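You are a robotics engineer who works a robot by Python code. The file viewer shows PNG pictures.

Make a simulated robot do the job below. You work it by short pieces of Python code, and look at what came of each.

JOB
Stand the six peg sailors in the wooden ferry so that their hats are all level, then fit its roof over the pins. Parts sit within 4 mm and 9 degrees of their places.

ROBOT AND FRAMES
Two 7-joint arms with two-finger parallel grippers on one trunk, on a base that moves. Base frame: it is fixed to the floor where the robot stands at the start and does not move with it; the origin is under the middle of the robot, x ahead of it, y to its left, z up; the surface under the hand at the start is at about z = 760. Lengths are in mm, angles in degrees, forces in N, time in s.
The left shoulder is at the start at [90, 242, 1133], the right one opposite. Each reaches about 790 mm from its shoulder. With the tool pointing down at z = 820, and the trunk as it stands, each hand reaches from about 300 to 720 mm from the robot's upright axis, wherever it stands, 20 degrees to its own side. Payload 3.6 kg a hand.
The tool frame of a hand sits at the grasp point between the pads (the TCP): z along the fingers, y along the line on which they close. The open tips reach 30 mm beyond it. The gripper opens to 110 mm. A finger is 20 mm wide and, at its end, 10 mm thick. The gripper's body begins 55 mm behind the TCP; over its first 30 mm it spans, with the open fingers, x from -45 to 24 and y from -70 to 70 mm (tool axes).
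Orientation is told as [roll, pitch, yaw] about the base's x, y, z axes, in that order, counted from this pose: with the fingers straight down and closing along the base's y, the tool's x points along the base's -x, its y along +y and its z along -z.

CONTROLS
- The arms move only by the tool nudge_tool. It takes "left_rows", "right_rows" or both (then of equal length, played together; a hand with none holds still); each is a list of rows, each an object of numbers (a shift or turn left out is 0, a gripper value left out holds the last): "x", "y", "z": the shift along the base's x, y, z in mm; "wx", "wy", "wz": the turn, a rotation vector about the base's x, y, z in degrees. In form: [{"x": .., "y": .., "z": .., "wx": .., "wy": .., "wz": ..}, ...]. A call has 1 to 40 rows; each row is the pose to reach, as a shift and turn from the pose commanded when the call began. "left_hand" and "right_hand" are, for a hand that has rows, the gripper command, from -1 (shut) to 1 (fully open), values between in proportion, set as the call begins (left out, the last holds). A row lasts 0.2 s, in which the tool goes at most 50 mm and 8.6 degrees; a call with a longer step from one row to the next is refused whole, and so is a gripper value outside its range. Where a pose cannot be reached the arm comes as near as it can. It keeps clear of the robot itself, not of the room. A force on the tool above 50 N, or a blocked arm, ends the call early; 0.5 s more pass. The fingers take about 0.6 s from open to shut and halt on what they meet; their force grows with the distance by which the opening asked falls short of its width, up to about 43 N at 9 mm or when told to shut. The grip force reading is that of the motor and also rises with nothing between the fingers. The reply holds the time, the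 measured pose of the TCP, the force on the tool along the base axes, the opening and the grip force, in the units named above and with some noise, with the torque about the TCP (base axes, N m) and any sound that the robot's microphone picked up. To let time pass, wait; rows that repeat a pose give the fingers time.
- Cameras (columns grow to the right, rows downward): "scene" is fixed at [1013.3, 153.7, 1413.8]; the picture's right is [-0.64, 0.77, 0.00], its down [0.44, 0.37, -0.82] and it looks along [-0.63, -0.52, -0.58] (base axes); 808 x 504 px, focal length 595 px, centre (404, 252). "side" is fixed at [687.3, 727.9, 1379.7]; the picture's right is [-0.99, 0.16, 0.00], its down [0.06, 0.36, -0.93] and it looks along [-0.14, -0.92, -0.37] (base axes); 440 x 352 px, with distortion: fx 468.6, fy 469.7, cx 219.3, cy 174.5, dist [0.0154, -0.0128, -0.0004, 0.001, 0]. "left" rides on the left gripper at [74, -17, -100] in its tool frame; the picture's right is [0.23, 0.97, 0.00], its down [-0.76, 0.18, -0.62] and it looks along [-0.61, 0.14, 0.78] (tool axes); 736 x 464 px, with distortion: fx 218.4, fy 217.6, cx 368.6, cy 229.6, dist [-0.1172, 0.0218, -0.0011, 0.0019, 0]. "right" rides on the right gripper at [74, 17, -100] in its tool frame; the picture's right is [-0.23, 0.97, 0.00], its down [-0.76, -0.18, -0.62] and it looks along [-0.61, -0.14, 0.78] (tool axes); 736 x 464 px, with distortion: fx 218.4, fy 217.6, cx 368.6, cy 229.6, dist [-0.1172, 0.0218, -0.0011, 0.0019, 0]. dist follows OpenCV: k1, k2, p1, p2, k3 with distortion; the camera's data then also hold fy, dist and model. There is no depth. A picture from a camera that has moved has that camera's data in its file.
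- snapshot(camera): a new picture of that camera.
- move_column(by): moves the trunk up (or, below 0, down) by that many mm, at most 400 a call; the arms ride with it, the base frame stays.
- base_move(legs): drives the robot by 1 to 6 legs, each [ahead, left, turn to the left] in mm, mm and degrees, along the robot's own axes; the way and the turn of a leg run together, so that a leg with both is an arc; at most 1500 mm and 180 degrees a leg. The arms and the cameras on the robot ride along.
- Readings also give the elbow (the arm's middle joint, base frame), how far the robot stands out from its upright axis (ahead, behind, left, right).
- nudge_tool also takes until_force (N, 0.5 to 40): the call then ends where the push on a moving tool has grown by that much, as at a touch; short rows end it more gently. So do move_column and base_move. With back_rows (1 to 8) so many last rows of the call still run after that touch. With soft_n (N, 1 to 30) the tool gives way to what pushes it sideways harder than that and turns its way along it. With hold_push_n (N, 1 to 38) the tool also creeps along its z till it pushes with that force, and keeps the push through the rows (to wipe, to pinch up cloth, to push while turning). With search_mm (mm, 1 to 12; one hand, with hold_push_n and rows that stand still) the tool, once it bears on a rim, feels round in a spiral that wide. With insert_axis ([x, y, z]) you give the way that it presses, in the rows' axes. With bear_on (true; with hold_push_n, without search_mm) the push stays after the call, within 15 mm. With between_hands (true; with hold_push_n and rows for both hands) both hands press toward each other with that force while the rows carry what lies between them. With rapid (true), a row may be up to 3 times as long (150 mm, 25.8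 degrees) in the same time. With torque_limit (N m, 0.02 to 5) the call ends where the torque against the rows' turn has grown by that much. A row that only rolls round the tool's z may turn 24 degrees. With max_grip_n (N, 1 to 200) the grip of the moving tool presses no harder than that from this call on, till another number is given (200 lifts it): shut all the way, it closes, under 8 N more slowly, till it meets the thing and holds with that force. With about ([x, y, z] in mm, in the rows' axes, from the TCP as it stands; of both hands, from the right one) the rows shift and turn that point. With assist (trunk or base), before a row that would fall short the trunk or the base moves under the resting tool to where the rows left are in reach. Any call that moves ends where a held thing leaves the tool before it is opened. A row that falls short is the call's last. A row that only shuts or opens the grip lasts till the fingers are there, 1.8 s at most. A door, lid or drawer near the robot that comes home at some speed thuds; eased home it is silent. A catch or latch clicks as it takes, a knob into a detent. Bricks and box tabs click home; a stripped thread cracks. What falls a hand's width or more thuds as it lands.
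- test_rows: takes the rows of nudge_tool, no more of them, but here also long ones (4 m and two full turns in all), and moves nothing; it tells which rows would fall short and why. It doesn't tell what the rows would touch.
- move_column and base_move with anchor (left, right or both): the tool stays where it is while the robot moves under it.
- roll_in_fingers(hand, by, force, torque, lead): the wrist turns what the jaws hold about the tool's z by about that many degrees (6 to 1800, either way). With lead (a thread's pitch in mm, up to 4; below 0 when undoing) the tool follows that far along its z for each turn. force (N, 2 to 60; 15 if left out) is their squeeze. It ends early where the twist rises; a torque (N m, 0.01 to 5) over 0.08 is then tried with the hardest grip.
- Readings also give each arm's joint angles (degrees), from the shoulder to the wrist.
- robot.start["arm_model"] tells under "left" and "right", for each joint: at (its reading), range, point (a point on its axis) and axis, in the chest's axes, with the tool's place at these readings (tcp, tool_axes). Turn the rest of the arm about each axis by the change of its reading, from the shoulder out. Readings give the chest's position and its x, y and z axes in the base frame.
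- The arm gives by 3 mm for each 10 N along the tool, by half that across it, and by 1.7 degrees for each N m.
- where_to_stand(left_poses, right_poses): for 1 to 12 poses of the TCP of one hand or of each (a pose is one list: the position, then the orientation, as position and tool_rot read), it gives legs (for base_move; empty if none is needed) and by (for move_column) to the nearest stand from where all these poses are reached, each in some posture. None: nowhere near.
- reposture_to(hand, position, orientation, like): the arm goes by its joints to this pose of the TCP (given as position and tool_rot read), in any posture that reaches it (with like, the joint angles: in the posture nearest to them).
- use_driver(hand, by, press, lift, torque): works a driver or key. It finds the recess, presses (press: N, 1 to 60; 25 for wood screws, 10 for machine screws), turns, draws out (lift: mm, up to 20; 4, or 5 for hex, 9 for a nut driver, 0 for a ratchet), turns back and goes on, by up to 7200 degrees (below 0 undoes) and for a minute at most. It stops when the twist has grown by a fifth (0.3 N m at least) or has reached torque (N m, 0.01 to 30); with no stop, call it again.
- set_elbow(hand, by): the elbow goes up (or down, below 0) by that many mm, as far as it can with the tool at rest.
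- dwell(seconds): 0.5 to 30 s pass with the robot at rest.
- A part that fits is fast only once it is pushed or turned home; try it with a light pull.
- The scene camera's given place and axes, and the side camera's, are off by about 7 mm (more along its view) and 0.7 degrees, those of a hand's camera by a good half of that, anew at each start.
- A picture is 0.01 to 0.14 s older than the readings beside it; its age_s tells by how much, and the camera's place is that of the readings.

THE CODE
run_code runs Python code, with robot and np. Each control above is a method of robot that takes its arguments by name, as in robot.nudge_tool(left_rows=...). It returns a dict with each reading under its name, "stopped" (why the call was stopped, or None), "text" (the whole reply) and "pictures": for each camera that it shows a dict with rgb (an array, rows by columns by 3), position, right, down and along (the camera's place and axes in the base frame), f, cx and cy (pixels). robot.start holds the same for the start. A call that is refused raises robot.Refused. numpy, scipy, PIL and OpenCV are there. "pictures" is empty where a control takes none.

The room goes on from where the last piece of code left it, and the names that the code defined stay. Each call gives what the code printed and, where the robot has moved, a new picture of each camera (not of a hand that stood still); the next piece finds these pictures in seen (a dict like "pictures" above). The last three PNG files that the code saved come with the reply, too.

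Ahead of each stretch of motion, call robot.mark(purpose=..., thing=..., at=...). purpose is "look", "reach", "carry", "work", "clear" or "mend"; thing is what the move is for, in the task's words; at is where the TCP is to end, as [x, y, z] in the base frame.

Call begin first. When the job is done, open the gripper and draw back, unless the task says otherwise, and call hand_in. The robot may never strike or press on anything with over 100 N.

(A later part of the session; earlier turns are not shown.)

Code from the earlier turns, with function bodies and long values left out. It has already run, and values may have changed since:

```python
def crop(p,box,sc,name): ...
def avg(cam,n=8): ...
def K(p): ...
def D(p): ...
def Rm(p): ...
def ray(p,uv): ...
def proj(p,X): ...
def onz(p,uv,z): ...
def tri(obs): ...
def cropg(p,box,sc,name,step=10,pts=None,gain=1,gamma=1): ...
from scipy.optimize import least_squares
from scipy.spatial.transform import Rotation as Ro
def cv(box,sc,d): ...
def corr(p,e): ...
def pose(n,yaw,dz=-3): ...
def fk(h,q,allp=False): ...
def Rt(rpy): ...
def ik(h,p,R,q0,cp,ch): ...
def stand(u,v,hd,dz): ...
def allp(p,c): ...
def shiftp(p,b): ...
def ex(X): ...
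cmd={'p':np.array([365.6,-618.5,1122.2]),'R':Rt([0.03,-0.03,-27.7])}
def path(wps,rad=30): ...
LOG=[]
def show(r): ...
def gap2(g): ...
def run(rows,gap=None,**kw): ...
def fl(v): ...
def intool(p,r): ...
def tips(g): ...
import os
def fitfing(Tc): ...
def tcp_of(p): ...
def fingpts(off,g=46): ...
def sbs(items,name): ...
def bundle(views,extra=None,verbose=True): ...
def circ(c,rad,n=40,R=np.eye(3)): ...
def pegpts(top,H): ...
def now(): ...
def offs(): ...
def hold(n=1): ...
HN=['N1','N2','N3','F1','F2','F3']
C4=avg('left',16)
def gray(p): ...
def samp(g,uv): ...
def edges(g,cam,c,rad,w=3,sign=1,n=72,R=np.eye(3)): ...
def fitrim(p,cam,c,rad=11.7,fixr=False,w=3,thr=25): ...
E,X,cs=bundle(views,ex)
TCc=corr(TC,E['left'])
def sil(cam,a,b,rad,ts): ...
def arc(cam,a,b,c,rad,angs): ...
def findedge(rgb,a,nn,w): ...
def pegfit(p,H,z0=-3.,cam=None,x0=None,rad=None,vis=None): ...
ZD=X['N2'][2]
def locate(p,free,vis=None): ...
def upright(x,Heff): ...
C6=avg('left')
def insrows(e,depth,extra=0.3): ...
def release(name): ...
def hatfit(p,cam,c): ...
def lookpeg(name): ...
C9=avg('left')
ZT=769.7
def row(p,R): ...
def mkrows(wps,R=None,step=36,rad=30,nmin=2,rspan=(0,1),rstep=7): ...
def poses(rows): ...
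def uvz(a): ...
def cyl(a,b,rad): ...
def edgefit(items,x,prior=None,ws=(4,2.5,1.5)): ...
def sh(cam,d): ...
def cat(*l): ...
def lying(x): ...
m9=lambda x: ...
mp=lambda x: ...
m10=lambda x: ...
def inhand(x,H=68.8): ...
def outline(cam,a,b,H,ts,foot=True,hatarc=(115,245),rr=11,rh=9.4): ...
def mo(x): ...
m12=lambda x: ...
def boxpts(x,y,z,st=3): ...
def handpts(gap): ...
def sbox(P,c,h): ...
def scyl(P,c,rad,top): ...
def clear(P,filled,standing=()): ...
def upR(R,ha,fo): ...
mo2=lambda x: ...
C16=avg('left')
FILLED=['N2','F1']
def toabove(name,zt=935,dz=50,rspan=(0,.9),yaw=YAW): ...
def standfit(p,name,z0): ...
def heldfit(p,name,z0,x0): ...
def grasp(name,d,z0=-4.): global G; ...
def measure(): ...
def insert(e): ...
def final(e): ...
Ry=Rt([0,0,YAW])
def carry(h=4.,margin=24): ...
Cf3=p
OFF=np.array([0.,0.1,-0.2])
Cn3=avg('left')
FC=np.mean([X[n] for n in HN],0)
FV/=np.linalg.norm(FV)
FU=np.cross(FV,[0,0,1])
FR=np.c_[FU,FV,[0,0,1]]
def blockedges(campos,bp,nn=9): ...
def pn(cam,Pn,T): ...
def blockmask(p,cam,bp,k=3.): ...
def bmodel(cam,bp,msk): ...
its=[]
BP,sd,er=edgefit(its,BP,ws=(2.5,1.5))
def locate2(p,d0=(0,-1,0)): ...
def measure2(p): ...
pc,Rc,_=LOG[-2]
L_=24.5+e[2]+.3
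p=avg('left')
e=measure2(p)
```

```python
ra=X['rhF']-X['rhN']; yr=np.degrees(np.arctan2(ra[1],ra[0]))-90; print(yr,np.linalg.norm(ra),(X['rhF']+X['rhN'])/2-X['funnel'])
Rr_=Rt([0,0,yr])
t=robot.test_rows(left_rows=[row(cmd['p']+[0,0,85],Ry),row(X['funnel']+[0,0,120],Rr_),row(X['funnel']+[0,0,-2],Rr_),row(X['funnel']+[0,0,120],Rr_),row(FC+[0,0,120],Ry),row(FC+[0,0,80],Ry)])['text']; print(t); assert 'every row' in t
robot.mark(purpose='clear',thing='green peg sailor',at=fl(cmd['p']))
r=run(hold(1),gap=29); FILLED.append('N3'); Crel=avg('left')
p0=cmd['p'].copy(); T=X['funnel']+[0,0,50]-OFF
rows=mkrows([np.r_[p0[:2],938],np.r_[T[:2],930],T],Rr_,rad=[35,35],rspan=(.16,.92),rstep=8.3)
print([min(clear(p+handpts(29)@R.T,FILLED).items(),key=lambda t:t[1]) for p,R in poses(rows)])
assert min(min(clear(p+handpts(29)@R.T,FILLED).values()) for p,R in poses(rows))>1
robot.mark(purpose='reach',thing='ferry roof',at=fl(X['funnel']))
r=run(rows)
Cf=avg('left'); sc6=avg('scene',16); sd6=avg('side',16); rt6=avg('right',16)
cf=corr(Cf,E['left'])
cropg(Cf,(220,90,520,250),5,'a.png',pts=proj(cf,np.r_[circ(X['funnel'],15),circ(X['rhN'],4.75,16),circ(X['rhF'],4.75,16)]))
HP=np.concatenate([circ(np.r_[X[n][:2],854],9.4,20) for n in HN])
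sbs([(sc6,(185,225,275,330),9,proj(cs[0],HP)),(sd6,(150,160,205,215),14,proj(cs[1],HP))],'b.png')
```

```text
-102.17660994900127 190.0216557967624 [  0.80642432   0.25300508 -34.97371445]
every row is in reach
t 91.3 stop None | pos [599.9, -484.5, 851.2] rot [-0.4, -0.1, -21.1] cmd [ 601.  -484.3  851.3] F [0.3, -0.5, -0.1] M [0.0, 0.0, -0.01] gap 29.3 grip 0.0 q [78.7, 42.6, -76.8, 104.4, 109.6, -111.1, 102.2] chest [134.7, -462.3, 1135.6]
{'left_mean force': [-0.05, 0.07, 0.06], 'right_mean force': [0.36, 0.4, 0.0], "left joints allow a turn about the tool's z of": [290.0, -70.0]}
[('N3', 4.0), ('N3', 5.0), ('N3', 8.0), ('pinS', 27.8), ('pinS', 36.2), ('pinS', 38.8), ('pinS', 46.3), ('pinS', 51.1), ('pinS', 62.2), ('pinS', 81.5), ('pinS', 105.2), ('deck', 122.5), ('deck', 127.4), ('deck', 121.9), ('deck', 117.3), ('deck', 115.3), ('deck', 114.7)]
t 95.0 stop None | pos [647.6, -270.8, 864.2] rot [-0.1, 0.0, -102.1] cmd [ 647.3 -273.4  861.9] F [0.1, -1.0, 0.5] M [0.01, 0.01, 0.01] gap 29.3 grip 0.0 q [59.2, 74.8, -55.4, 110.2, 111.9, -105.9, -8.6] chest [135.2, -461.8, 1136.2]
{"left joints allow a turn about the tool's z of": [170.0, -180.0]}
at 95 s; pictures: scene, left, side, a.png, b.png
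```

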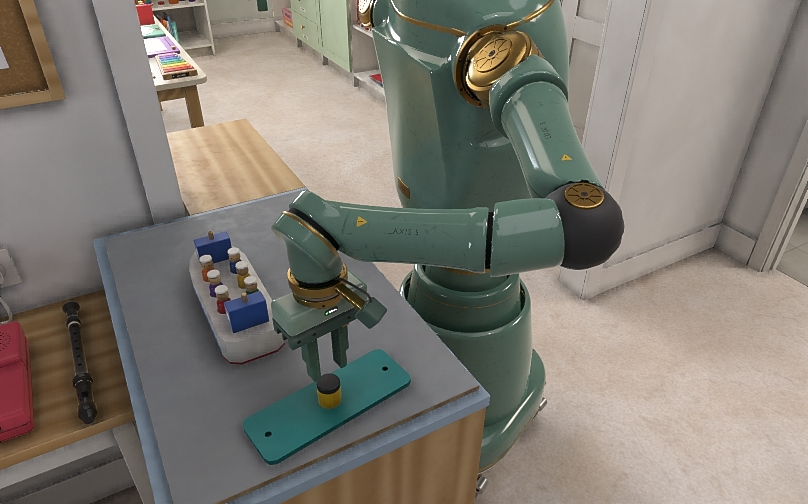

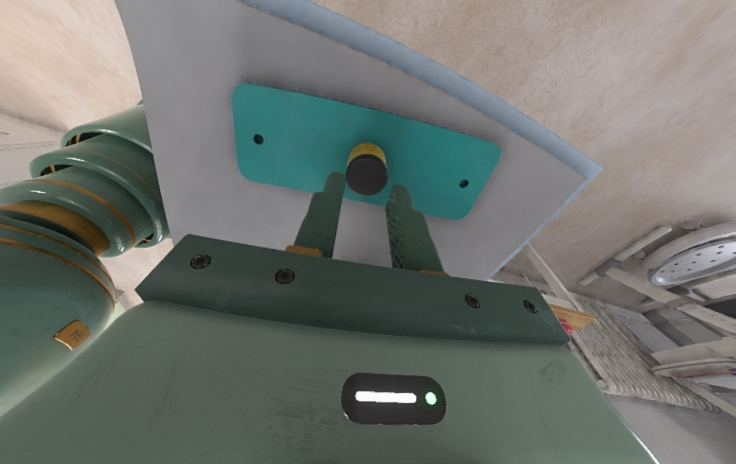

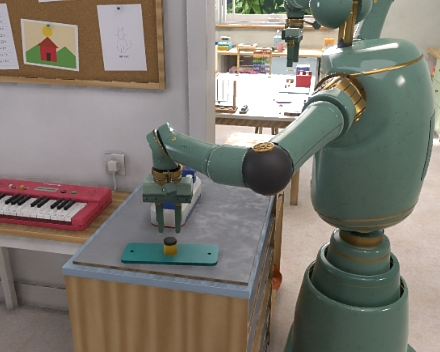

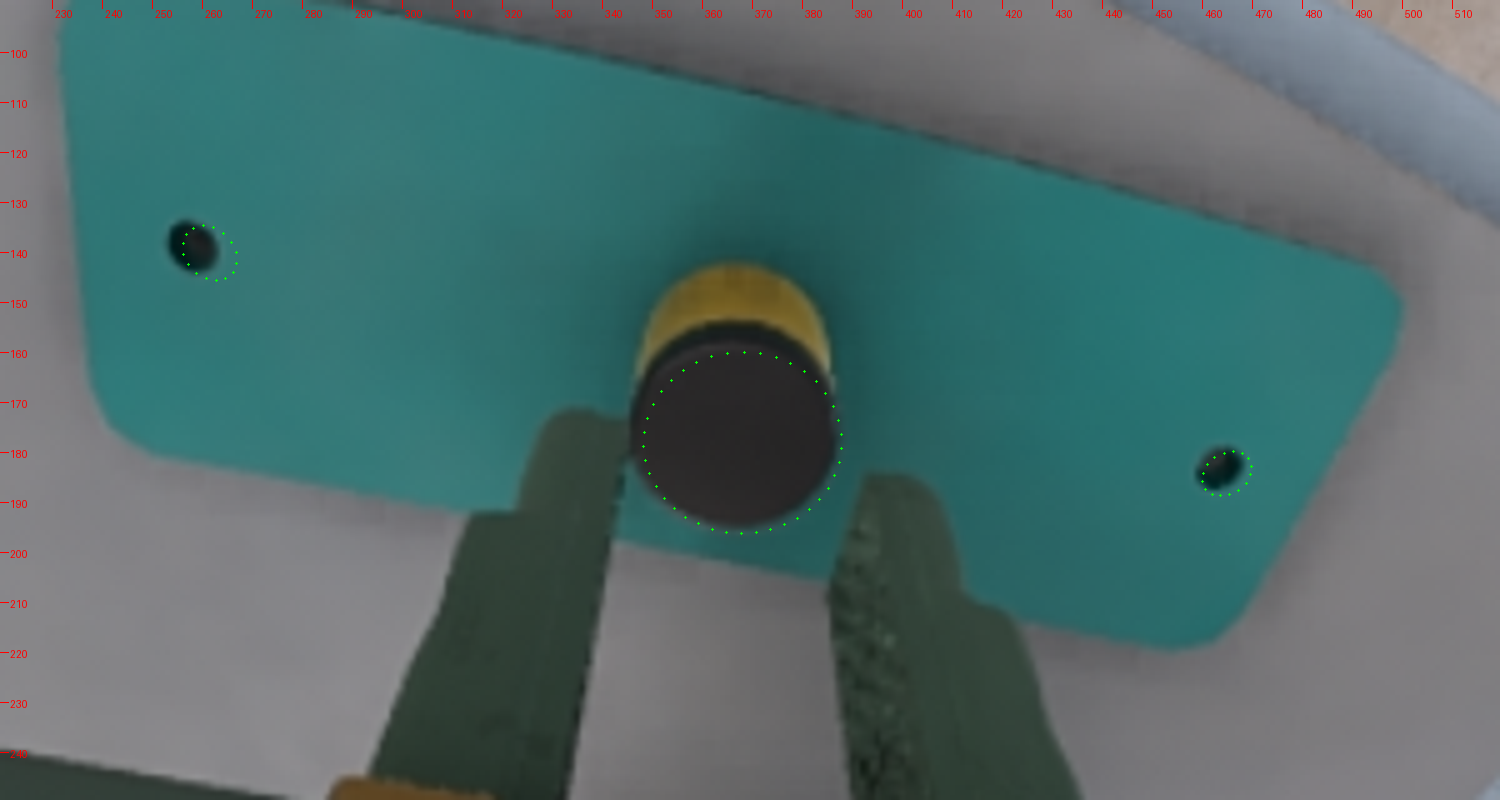

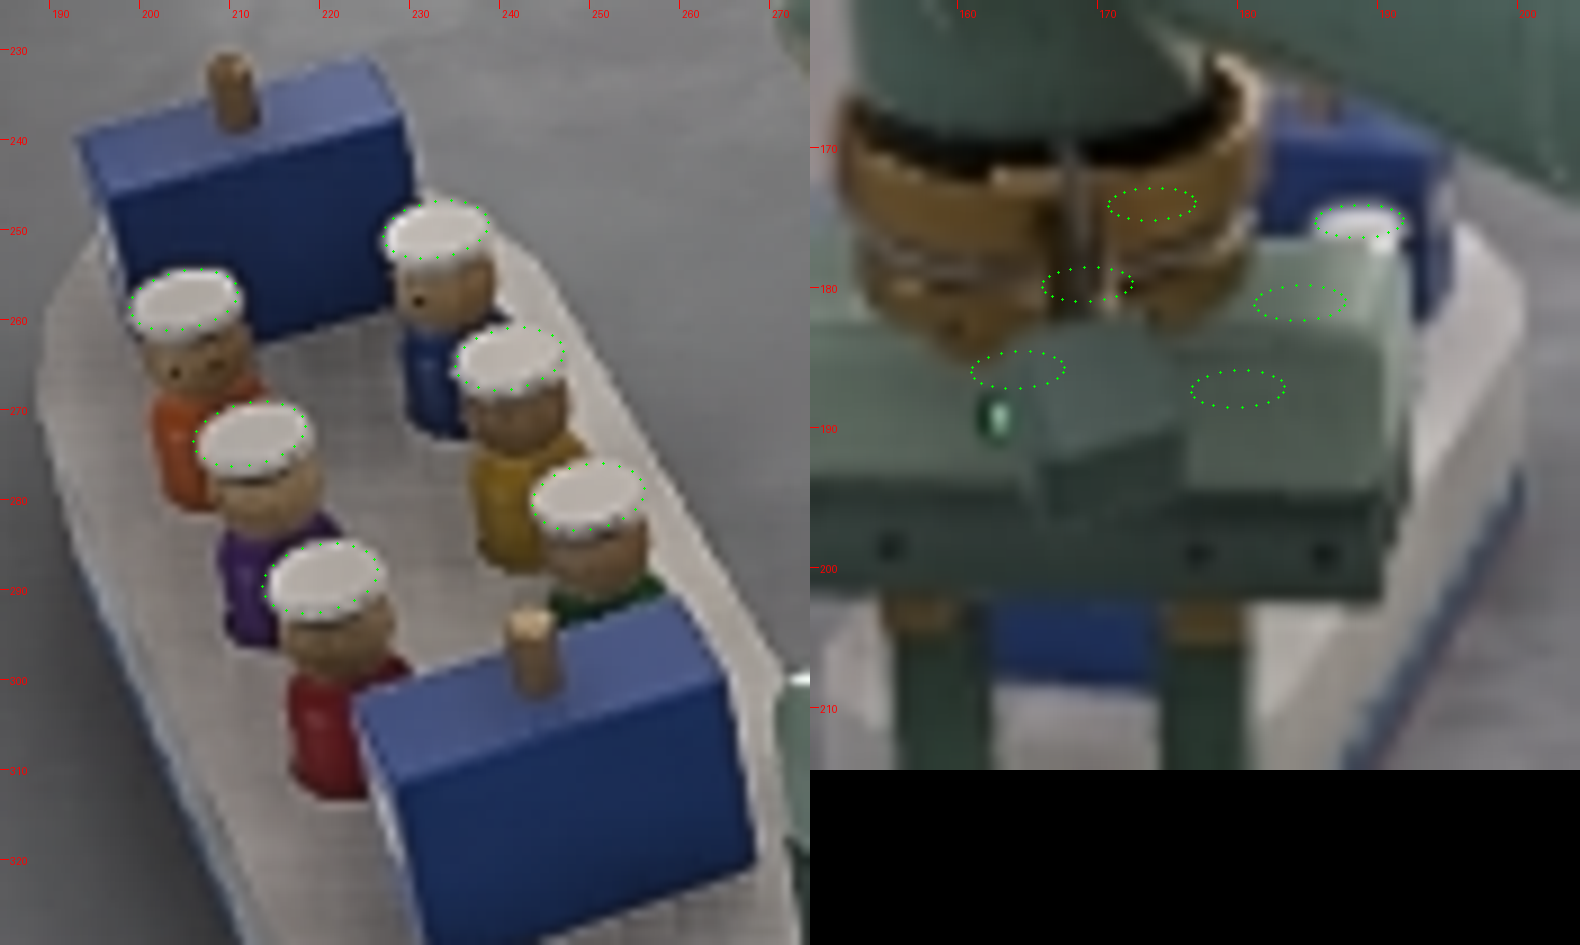

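```python
def ringT(c,rad,angs,R=np.eye(3)):
    a=np.radians(angs); return np.array(c)+(np.c_[np.cos(a),np.sin(a),0*a]*rad)@R.T,np.c_[-np.sin(a),np.cos(a),0*a]@R.T
def roofpts(s):
    hd,rh,Lh,Wh,rf,hf=s; A_=np.arange(0,360,18.); l=[ringT([0,-hd,0],rh,A_),ringT([0,hd,0],rh,A_),ringT([0,0,-hf],rf,np.linspace(125,225,12)),ringT([0,0,0],rf,np.linspace(-65,45,12))]
    ys=np.linspace(-100,100,21); xs=np.linspace(-24,24,9)
    l+=[(np.c_[0*ys+Wh,ys,0*ys],np.tile([0,1.,0],(21,1)))]
    yb=np.array([-102,-96,-90,-84,84,90,96,102.]); l+=[(np.c_[0*yb-Wh,yb,0*yb],np.tile([0,1.,0],(8,1)))]
    for sg in(1,-1): l.append((np.c_[xs,0*xs+sg*Lh,0*xs],np.tile([1.,0,0],(9,1))))
    return cat(*l)
def roofm(x,s):
    Pn,T=roofpts(s); R=Ro.from_rotvec(np.radians(x[3:6])).as_matrix(); return pn(TCc,x[:3]+Pn@R.T,T@R.T)
tf,Rf=tcp_of(Cf); print(tf)
for uv in[(192,246),(1219,468),(75,230),(1330,470),(750,90),(720,560)]: print(onz(TCc,cv((220,90),5,{0:uv})[0],86).round(1))
x0=np.r_[1,-1.7,86,0,0,0,4.5,115,37.5,15,35]
a=onz(TCc,cv((220,90),5,{0:(192,246)})[0],86);b=onz(TCc,cv((220,90),5,{0:(1219,468)})[0],86); x0[:2]=(a+b)[:2]/2
x0[7]=(onz(TCc,cv((220,90),5,{0:(1330,470)})[0],86)[1]-onz(TCc,cv((220,90),5,{0:(75,230)})[0],86)[1])/2
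x0[8]=(onz(TCc,cv((220,90),5,{0:(750,90)})[0],86)[0]-onz(TCc,cv((220,90),5,{0:(720,560)})[0],86)[0])/2
m=lambda x:roofm(x[:6],np.r_[95.2,x[6:]])
xr,sd,er=edgefit([(Cf,m)],x0,ws=(3,2,1.5)); print(xr.round(2),sd,er.round(2)); RS=np.r_[95.2,xr[6:]]
cropg(Cf,(220,75,520,235),5,'a.png',pts=m(xr)[0])
its=[];cams=[]
for p in(C4,Cf3,Cn3,C16):
    cam=locate2(p)[0]; cams.append((p,cam))
def pinm(cam,c,rad,top):
    a=np.r_[c[:2],top];b=np.r_[c[:2],856.1]; Pn,N=sil(cam,a,b,rad,np.linspace(.2,.9,5)); q=arc(cam,a,b,b,rad,np.linspace(-70,70,7)); q2=arc(cam,a,b,a,rad,np.linspace(110,250,7))
    return pn(cam,np.r_[Pn,q[0],q2[0]],np.r_[np.tile([0,0,1.],(10,1)),np.cross([0,0,1.],np.r_[q[1],q2[1]])])
PIN={}
for n,idx in(('pinB',(0,1,2,3)),('pinS',(0,1))):
    x,sd,er=edgefit([(cams[i][0],lambda x,cam=cams[i][1]:pinm(cam,x[:2],x[2],x[3])) for i in idx],np.r_[X[n][:2],4,869.5],ws=(2.5,1.5)); PIN[n]=x
    print(n,x.round(2),round(sd,2),(FR.T@(np.r_[x[:2],0]-FC)).round(2))
sbs([(Cf3,(430,155,475,200),11,pinm(cams[1][1],PIN['pinS'],*PIN['pinS'][2:])),(C16,(368,62,413,107),11,pinm(cams[3][1],PIN['pinB'],*PIN['pinB'][2:])),(C9,(515,170,560,215),11)],'b.png')
```

```text
[ 646.23566682 -270.66519879  866.51383951]
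[  0.5 -93.6  86. ]
[ 0.2 93.6 86. ]
[  -0.4 -113.9   86. ]
[  5.3 115.2  86. ]
[42.3 -7.2 86. ]
[-40.9   6.4  86. ]
[-9.4000e-01  4.0000e-01  8.9200e+01 -9.0000e-02 -1.6000e-01  0.0000e+00
  4.3300e+00  1.1628e+02  4.2020e+01  1.6040e+01  3.3420e+01] 0.17924692738907586 [0.08 0.09 0.15 0.09 0.39 0.04 0.05 0.12 0.11 0.1  0.57]
edges 82 shift [-0.18 -0.65 -0.19] 0.18 [0.06 0.05 0.1 ]
edges 86 shift [ 0.9  -1.54  0.05] 0.49 [0.05 0.05 0.07]
edges 75 shift [ 1.12 -0.67 -0.77] 0.23 [0.04 0.06 0.07]
edges 47 shift [-0.11 -1.89 -0.91] 0.2 [0.13 0.08 0.18]
pinB [ 574.49 -625.84    3.83  869.78] 0.4 [ 8.0000e-02 -9.5340e+01 -8.1478e+02]
pinS [ 643.09 -447.46    4.12  868.43] 0.28 [ 2.0000e-02  9.5780e+01 -8.1478e+02]
Traceback (most recent call last):
  File "code63", line 32, in <module>
    sbs([(Cf3,(430,155,475,200),11,pinm(cams[1][1],PIN['pinS'],*PIN['pinS'][2:])),(C16,(368,62,413,107),11,pinm(cams[3][1],PIN['pinB'],*PIN['pinB'][2:])),(C9,(515,170,560,215),11)],'b.png')
    ~~~^^^^^^^^^^^^^^^^^^^^^^^^^^^^^^^^^^^^^^^^^^^^^^^^^^^^^^^^^^^^^^^^^^^^^^^^^^^^^^^^^^^^^^^^^^^^^^^^^^^^^^^^^^^^^^^^^^^^^^^^^^^^^^^^^^^^^^^^^^^^^^^^^^^^^^^^^^^^^^^^^^^^^^^^^^^^^^^^^^^^^^
  File "code18", line 7, in sbs
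    cropg(it[0],it[1],it[2],'_t.png',pts=it[3] if len(it)>3 else None); ims.append(Image.open('_t.png').copy()); os.remove('_t.png')
    ~~~~~^^^^^^^^^^^^^^^^^^^^^^^^^^^^^^^^^^^^^^^^^^^^^^^^^^^^^^^^^^^^^
  File "code2", line 41, in cropg
    for u,v in pts:
        ^^^
ValueError: too many values to unpack (expected 2)
at 95 s; pictures: a.png
```

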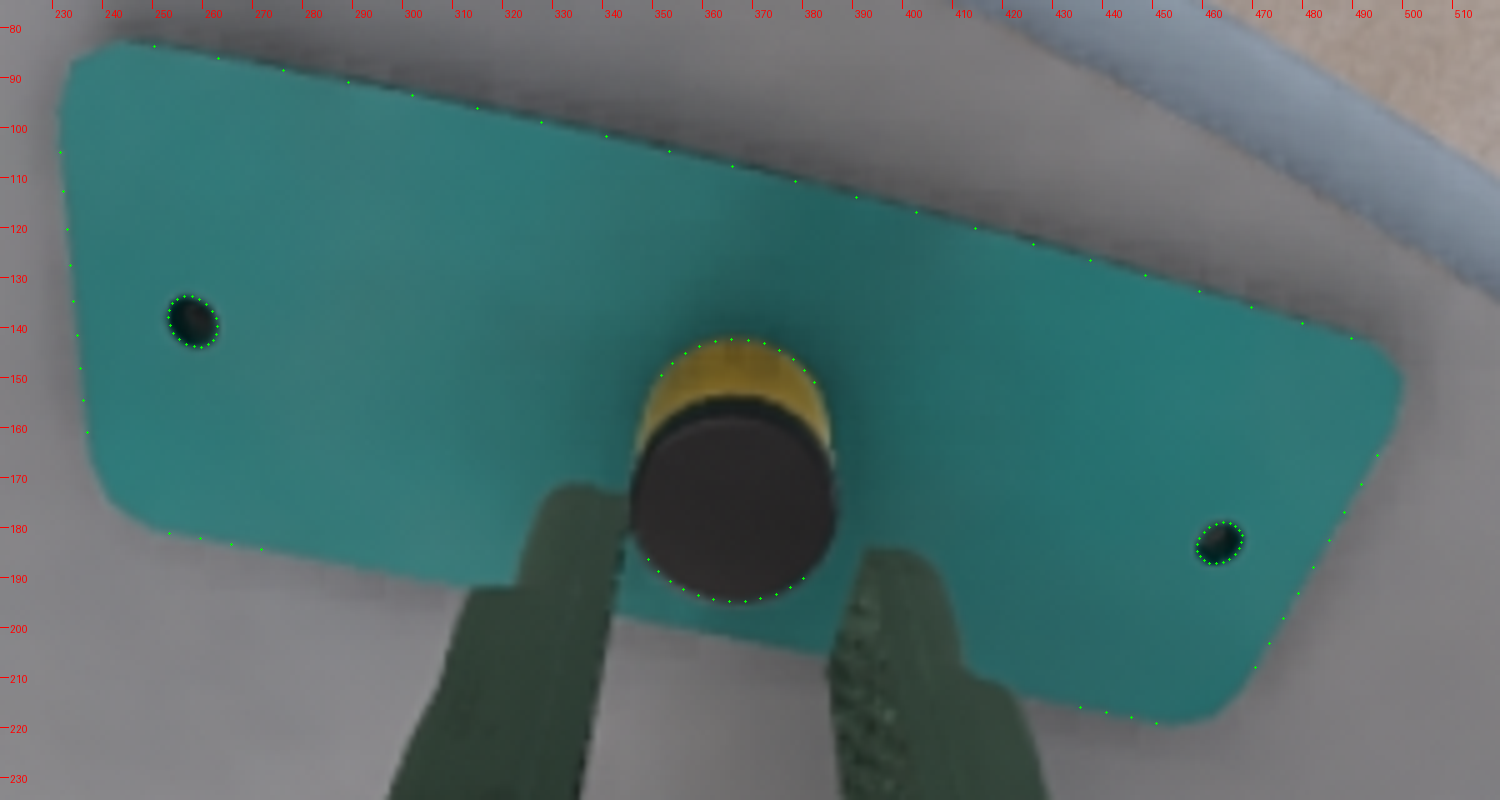

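```python
sbs([(Cf3,(430,155,475,200),11),(C16,(368,62,413,107),11),(C9,(515,170,560,215),11)],'c.png')
p0=cmd['p'].copy(); dxy=Rf@np.r_[xr[:2],0]*.5
r=run(mkrows([np.r_[p0[:2]+dxy[:2],812.5]],step=17),gap=50)
def rooffit(p,x0,prior=None):
    uv=roofm(np.array(x0,float),RS)[0]; k=np.arange(len(uv))
    msk=(uv[:,1]<225+(uv[:,0]-190)*.15)&~((k>=40)&(k<52))
    m=lambda x:tuple(a[msk] for a in roofm(x,RS))
    x,sd,er=edgefit([(p,m)],x0,prior=prior,ws=(5,3,2,1.5)); print('roof',x.round(2),round(sd,2),er.round(2)); return x,sd,m(x)[0]
Cg=avg('left'); z=tcp_of(Cg)[0][2]-776.7
xg,sd,uv=rooffit(Cg,[0,0,z,0,0,0]); cropg(Cg,(180,85,555,275),4,'a.png',pts=uv)
if sd<.45 and np.abs(xg[:2]).max()<3 and 32<xg[2]<42:
    c=cmd['R']@np.array([0,xg[1],0])
    r=run([dict(x=float(c[0]),y=float(c[1]))]*5 if abs(xg[1])>.7 else hold(1),gap=0,max_grip_n=35)
    Ch=avg('left'); xh,sd,uv=rooffit(Ch,xg*[1,0,1,1,1,1]); cropg(Ch,(180,85,555,275),4,'b.png',pts=uv)
```

```text
t 96.3 stop None | pos [646.9, -273.2, 811.7] rot [-0.1, 0.0, -102.1] cmd [ 647.4 -273.9  812.5] F [0.1, -0.4, -0.5] M [0.01, 0.02, 0.01] gap 50.3 grip 0.1 q [53.3, 71.9, -56.8, 106.8, 103.2, -97.9, -12.7] chest [135.2, -461.9, 1136.2]
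{"left joints allow a turn about the tool's z of": [160.0, -180.0]}
roof [ 1.880e+00  3.900e-01  3.631e+01 -3.000e-01 -2.300e-01 -2.000e-02] 0.17 [0.04 0.09 0.06 0.07 0.17 0.04]
t 97.5 stop None | pos [646.5, -273.5, 811.9] rot [-0.1, 0.0, -102.1] cmd [ 647.4 -273.9  812.5] F [-0.7, -1.0, -0.5] M [0.01, 0.01, 0.01] gap 31.3 grip 33.8 q [53.4, 71.9, -56.8, 106.9, 103.3, -98.0, -12.5] chest [135.3, -461.8, 1136.2]
{'left_mean force': [-0.04, -0.14, 0.22], 'right_mean force': [0.22, 0.18, 0.02], "left joints allow a turn about the tool's z of": [160.0, -180.0]}
roof [ 1.950e+00  3.000e-02  3.572e+01 -3.000e-01 -2.700e-01 -5.000e-02] 0.15 [0.04 0.09 0.06 0.06 0.17 0.04]
at 98 s; pictures: scene, left, side, c.png, a.png, b.png
```

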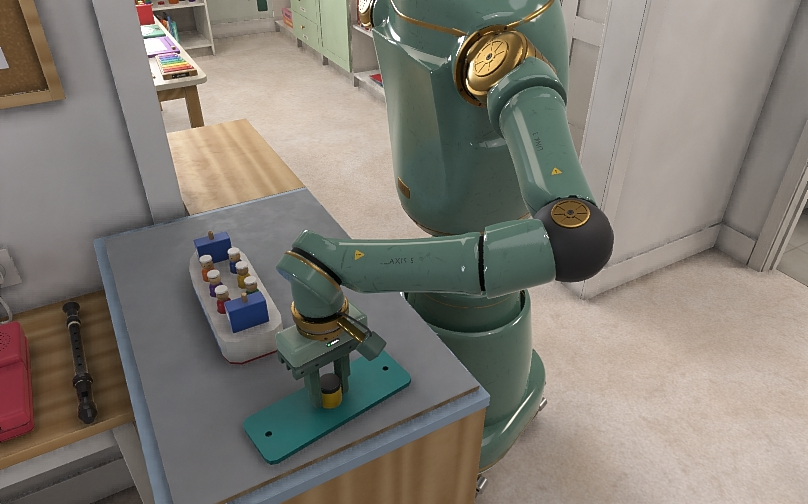

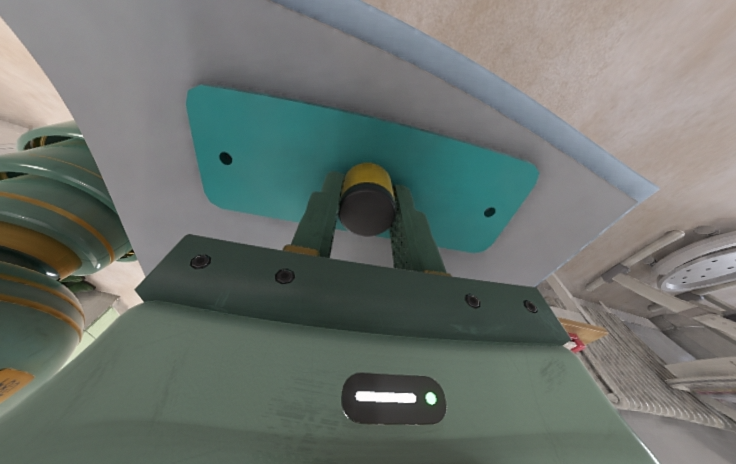

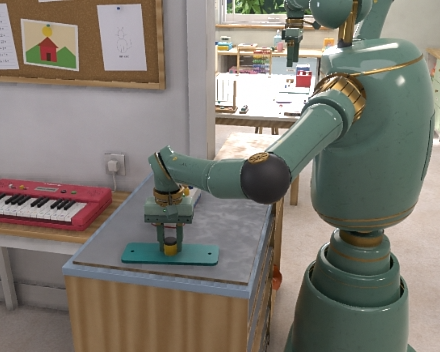

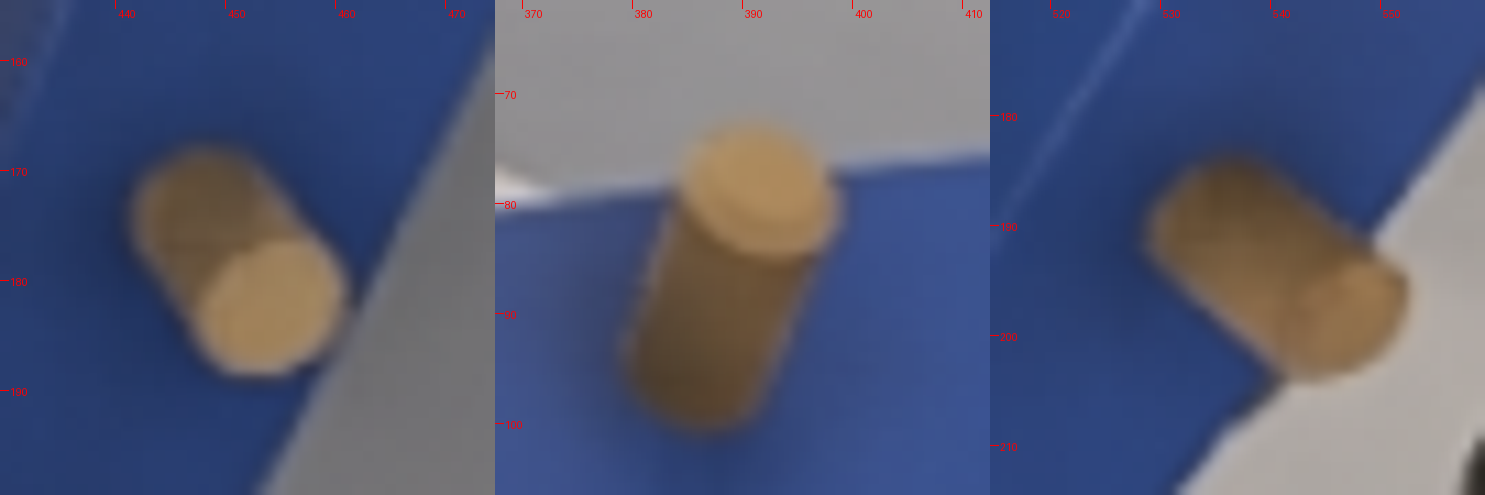

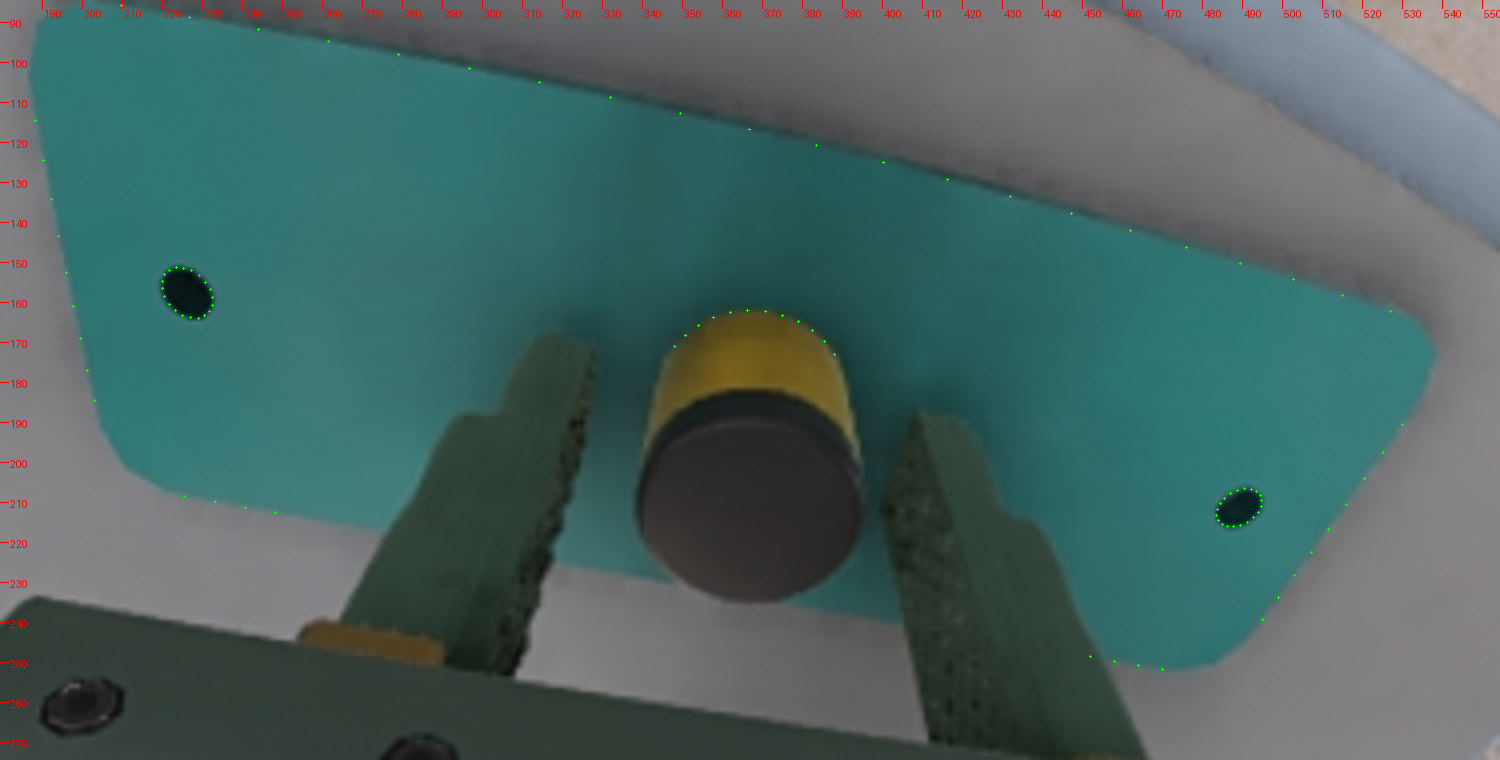

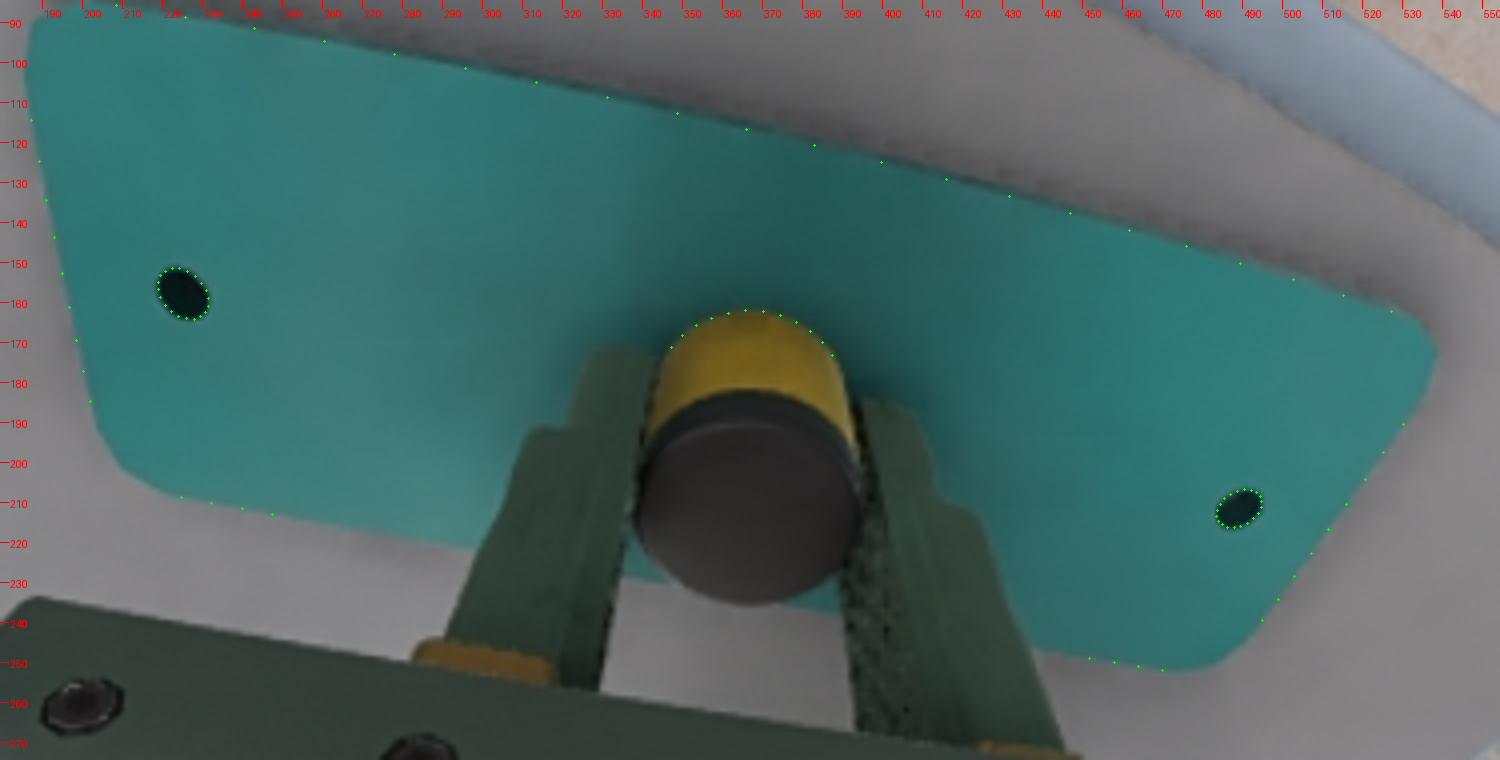

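```python
YF=np.degrees(np.arctan2(FU[1],FU[0]))
Rh=Ro.from_rotvec(np.radians(xh[3:6]*[.6,.6,1])).as_matrix(); Rg=Rt([0,0,YF-.08])@Rh.T
OFF=np.array([-.4,.4,0.])
T=np.r_[FC[:2],869.5+7+5]-Rg@xh[:3]-OFF; p0=cmd['p'].copy()
rows=mkrows([np.r_[p0[:2],950],np.r_[T[:2],950],T+[0,0,4]],Rg,rad=[45,28],rspan=(.1,.9),rstep=8)
for dz in(2.5,1.5): w=dict(rows[-1]); w['z']-=dz; rows.append(w)
RP=boxpts((-42,42),(-117,117),(0,7),4)+xh[:3]
cl=[min(clear(p+RP@R.T,FILLED).values()) for p,R in poses(rows)]; print(cl)
t=robot.test_rows(left_rows=rows)['text']; print(len(rows),t); assert 'every row' in t and min(cl[:-5])>22
robot.mark(purpose='carry',thing='ferry roof',at=fl(T-[0,0,18.5]))
r=run(rows)
Ci=avg('left',12); xi_,sd,uv=rooffit(Ci,xh)
ci=corr(Ci,E['left']); Pn,T_,ok=blockedges(ci['position'],BP)
cropg(Ci,(190,60,540,240),4.4,'a.png',pts=np.r_[uv,proj(ci,Pn[ok])],gain=1.3)
sc7=avg('scene'); sd7=avg('side')
sbs([(sc7,(170,200,290,345),6),(sd7,(145,145,210,225),11)],'b.png')
```

```text
[82.7, 82.7, 82.4, 86.0, 96.5, 96.7, 72.7, 54.3, 40.8, 37.1, 37.0, 37.0, 36.9, 34.5, 22.5, 12.0, 8.0, 5.5, 4.0]
19 every row is in reach
t 101.6 stop None | pos [610.7, -537.8, 918.4] rot [0.0, 0.2, -21.4] cmd [ 611.  -537.9  917.2] F [-0.4, 0.4, -1.2] M [0.03, 0.0, 0.02] gap 31.2 grip 33.9 q [89.2, 33.3, -77.7, 95.5, 120.7, -118.7, 107.0] chest [135.2, -461.9, 1136.5]
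{"left joints allow a turn about the tool's z of": [300.0, -70.0]}
roof [ 1.850e+00  5.000e-02  3.572e+01 -2.200e-01 -2.600e-01 -1.000e-02] 0.32 [0.04 0.1  0.06 0.07 0.2  0.04]
at 102 s; pictures: scene, left, side, a.png, b.png
```

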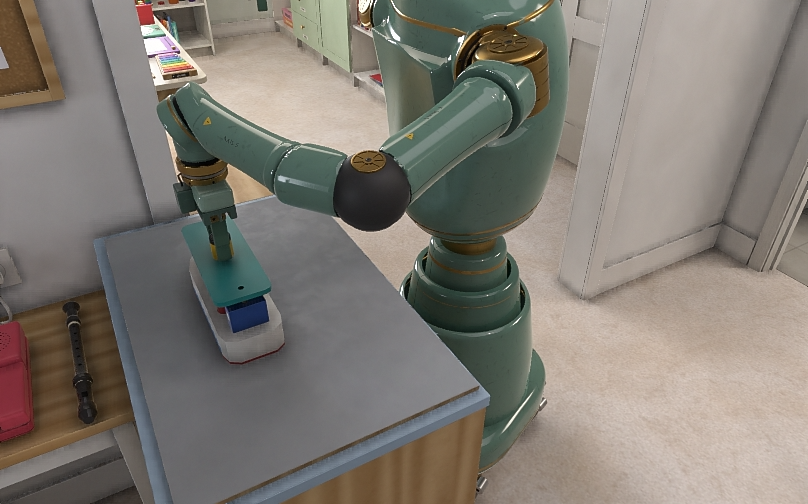

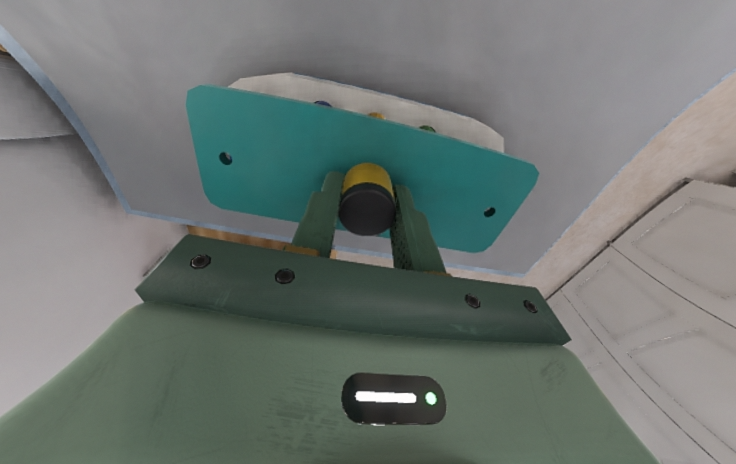

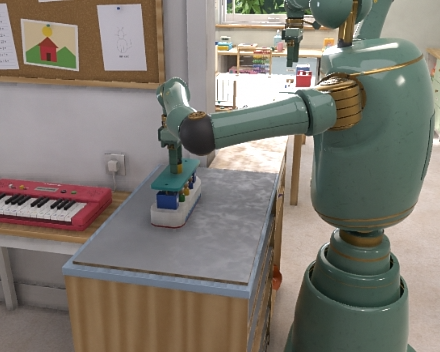

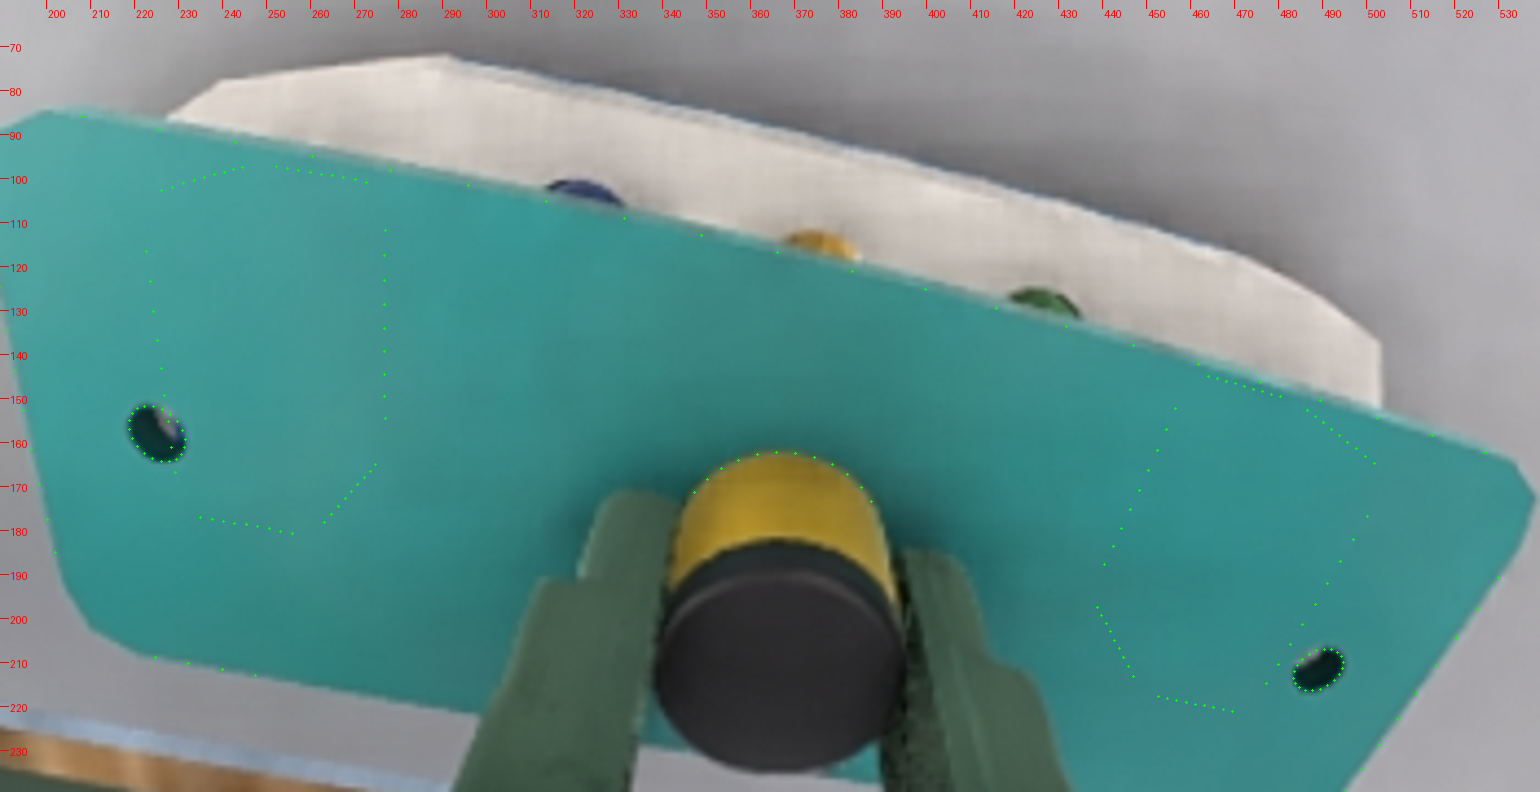

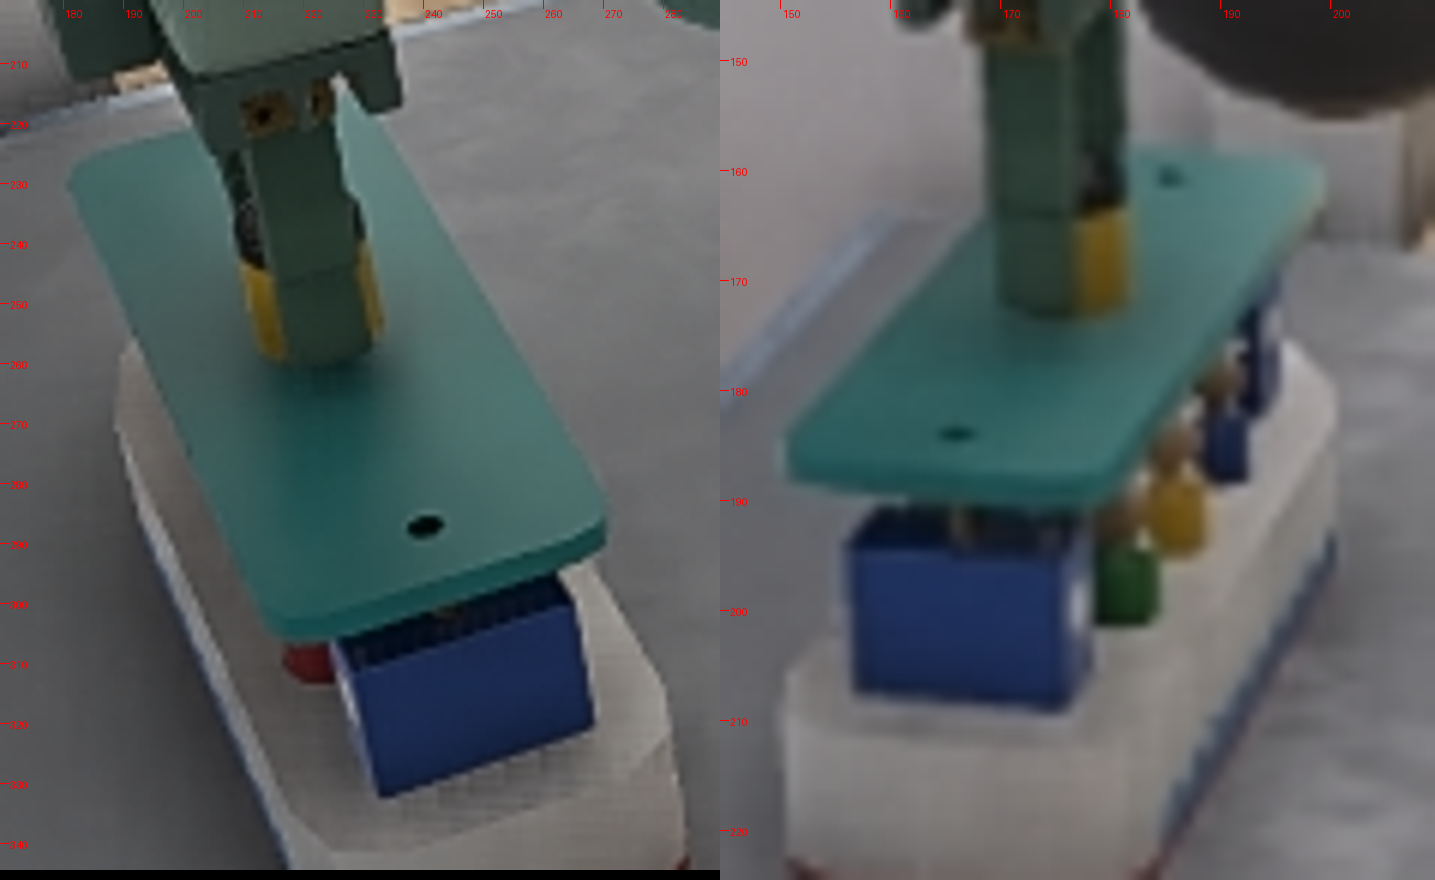

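```python
segs=[((228.5,85),(238,78.3),ZD,7),((242,77.2),(285,72.2),ZD,14),((300,73.8),(462,114.5),ZT+1,24),((474,118.5),(484,124),ZD,6),((489,127),(501,135.7),ZD,7),((503,139),(503,149.5),ZD,9)]
def hullmodel(pref,cam):
    Ps=[];Ts=[]
    for a,b,z,n in segs:
        a,b=onz(ci,a,z),onz(ci,b,z); Pn=a+(b-a)*np.linspace(0,1,n)[:,None]; T=np.tile((b-a)/np.linalg.norm(b-a),(n,1))
        uv,nn=pn(cam,Pn,T); e,st=findedge(np.asarray(pref['rgb'],float),uv,nn,3); Q=np.array([onz(cam,q,z) for q in e])
        nrm=np.cross(T[0],[0,0,1]); s=(Q-a)@T[0]; o=(Q-a)@nrm; c=least_squares(lambda c:c[0]+c[1]*s-o,[np.median(o),0],loss='soft_l1',f_scale=.1)
        print('seg',(FR.T@(a+c.x[0]*nrm-FC)).round(2),round(np.std(c.fun),2),round(st.mean()))
        Ps.append(a+s[:,None]*T[0]+(c.x[0]+c.x[1]*s)[:,None]*nrm);Ts.append(T)
    return np.concatenate(Ps),np.concatenate(Ts)
cam4=locate(C4,HN)[0]
HM=hullmodel(C4,cam4)
def roofoff(p,HM=HM,xin=None,msk=None):
    cam=corr(p,E['left']); t,R=tcp_of(p); Pn,T=HM if msk is None else (HM[0][msk],HM[1][msk])
    def m(x):
        Rz=Ro.from_euler('z',x[3],degrees=True).as_matrix(); return pn(sh(cam,x[:3]),FC+(Pn-FC)@Rz.T,T)
    x,sd,er=edgefit([(p,m)],[0,-.5,0,0],prior=lambda x:x*[.03,.03,.35,.3],ws=(3,2,1.5))
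    xin=xh if xin is None else xin; Rz=Ro.from_euler('z',x[3],degrees=True).as_matrix(); Rh=Ro.from_rotvec(np.radians(xin[3:6])).as_matrix()
    es=[t+x[:3]+R@(xin[:3]+Rh@[0,s*95.2,7])-(FC+Rz@FV*s*95.2+[0,0,869.5-FC[2]]) for s in(-1,1)]
    e=np.mean(es,0); yaw=-np.degrees((es[1]-es[0])@FU/190.4)
    print('fit',x.round(2),round(sd,2),er.round(2),'| bow',(FR.T@es[0]).round(2),'stern',(FR.T@es[1]).round(2),'e',e.round(2),'yaw',round(yaw,2),'off',(t+x[:3]-cmd['p']).round(2)); return e,yaw,m(x)[0]
e,yaw,uv=roofoff(Ci); roofoff(Ci,msk=HM[0][:,2]>800)
cropg(Ci,(210,60,520,170),5,'a.png',pts=uv); cropg(C4,(225,65,535,175),5,'b.png',pts=proj(cam4,HM[0]))
roofoff(Ci,hullmodel(Cf3,cams[1][1]),msk=HM[0][:,2]>800)
```

```text
holes used {'N1': (72, 0.2), 'N2': (72, 0.13), 'N3': (72, 0.15), 'F1': (39, 0.13), 'F2': (32, 0.18), 'F3': (72, 0.18)} shift [-0.14 -0.46 -0.17] res 0.4
seg [ -33.95 -124.11   -0.  ] 0.05 75
seg [ -41.43 -112.12   -0.  ] 0.17 60
seg [-47.53 -76.31 -44.08] 0.18 60
seg [-50.18  84.44  -0.  ] 0.09 71
seg [-47.79 101.34  -0.  ] 0.04 71
seg [-41.67 118.93  -0.  ] 0.07 66
fit [ 0.27 -1.03 -0.38  0.28] 0.34 [0.07 0.19 0.31 0.06] | bow [-0.12 -0.14  5.06] stern [ 1.88 -0.13  5.32] e [ 0.77 -0.44  5.19] yaw -0.6 off [ 0.33 -0.02  0.2 ]
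fit [ 0.22 -0.52 -1.34  0.38] 0.24 [0.07 0.18 0.31 0.06] | bow [-0.52  0.32  4.1 ] stern [1.82 0.32 4.36] e [0.72 0.07 4.23] yaw -0.7 off [ 0.28  0.49 -0.77]
seg [ -33.87 -124.05   -0.  ] 0.03 62
seg [ -40.89 -111.98   -0.  ] 0.16 62
seg [-48.9  -76.31 -44.08] 0.1 99
seg [-49.79  84.37  -0.  ] 0.19 38
seg [-48.11 101.42  -0.  ] 0.04 68
seg [-41.9  119.29  -0.  ] 0.12 63
fit [ 0.35 -1.34  0.2   0.01] 0.26 [0.1  0.17 0.28 0.07] | bow [ 0.49 -0.39  5.64] stern [ 1.63 -0.39  5.9 ] e [ 0.85 -0.75  5.77] yaw -0.34 off [ 0.41 -0.32  0.78]
at 102 s; pictures: a.png, b.png
```

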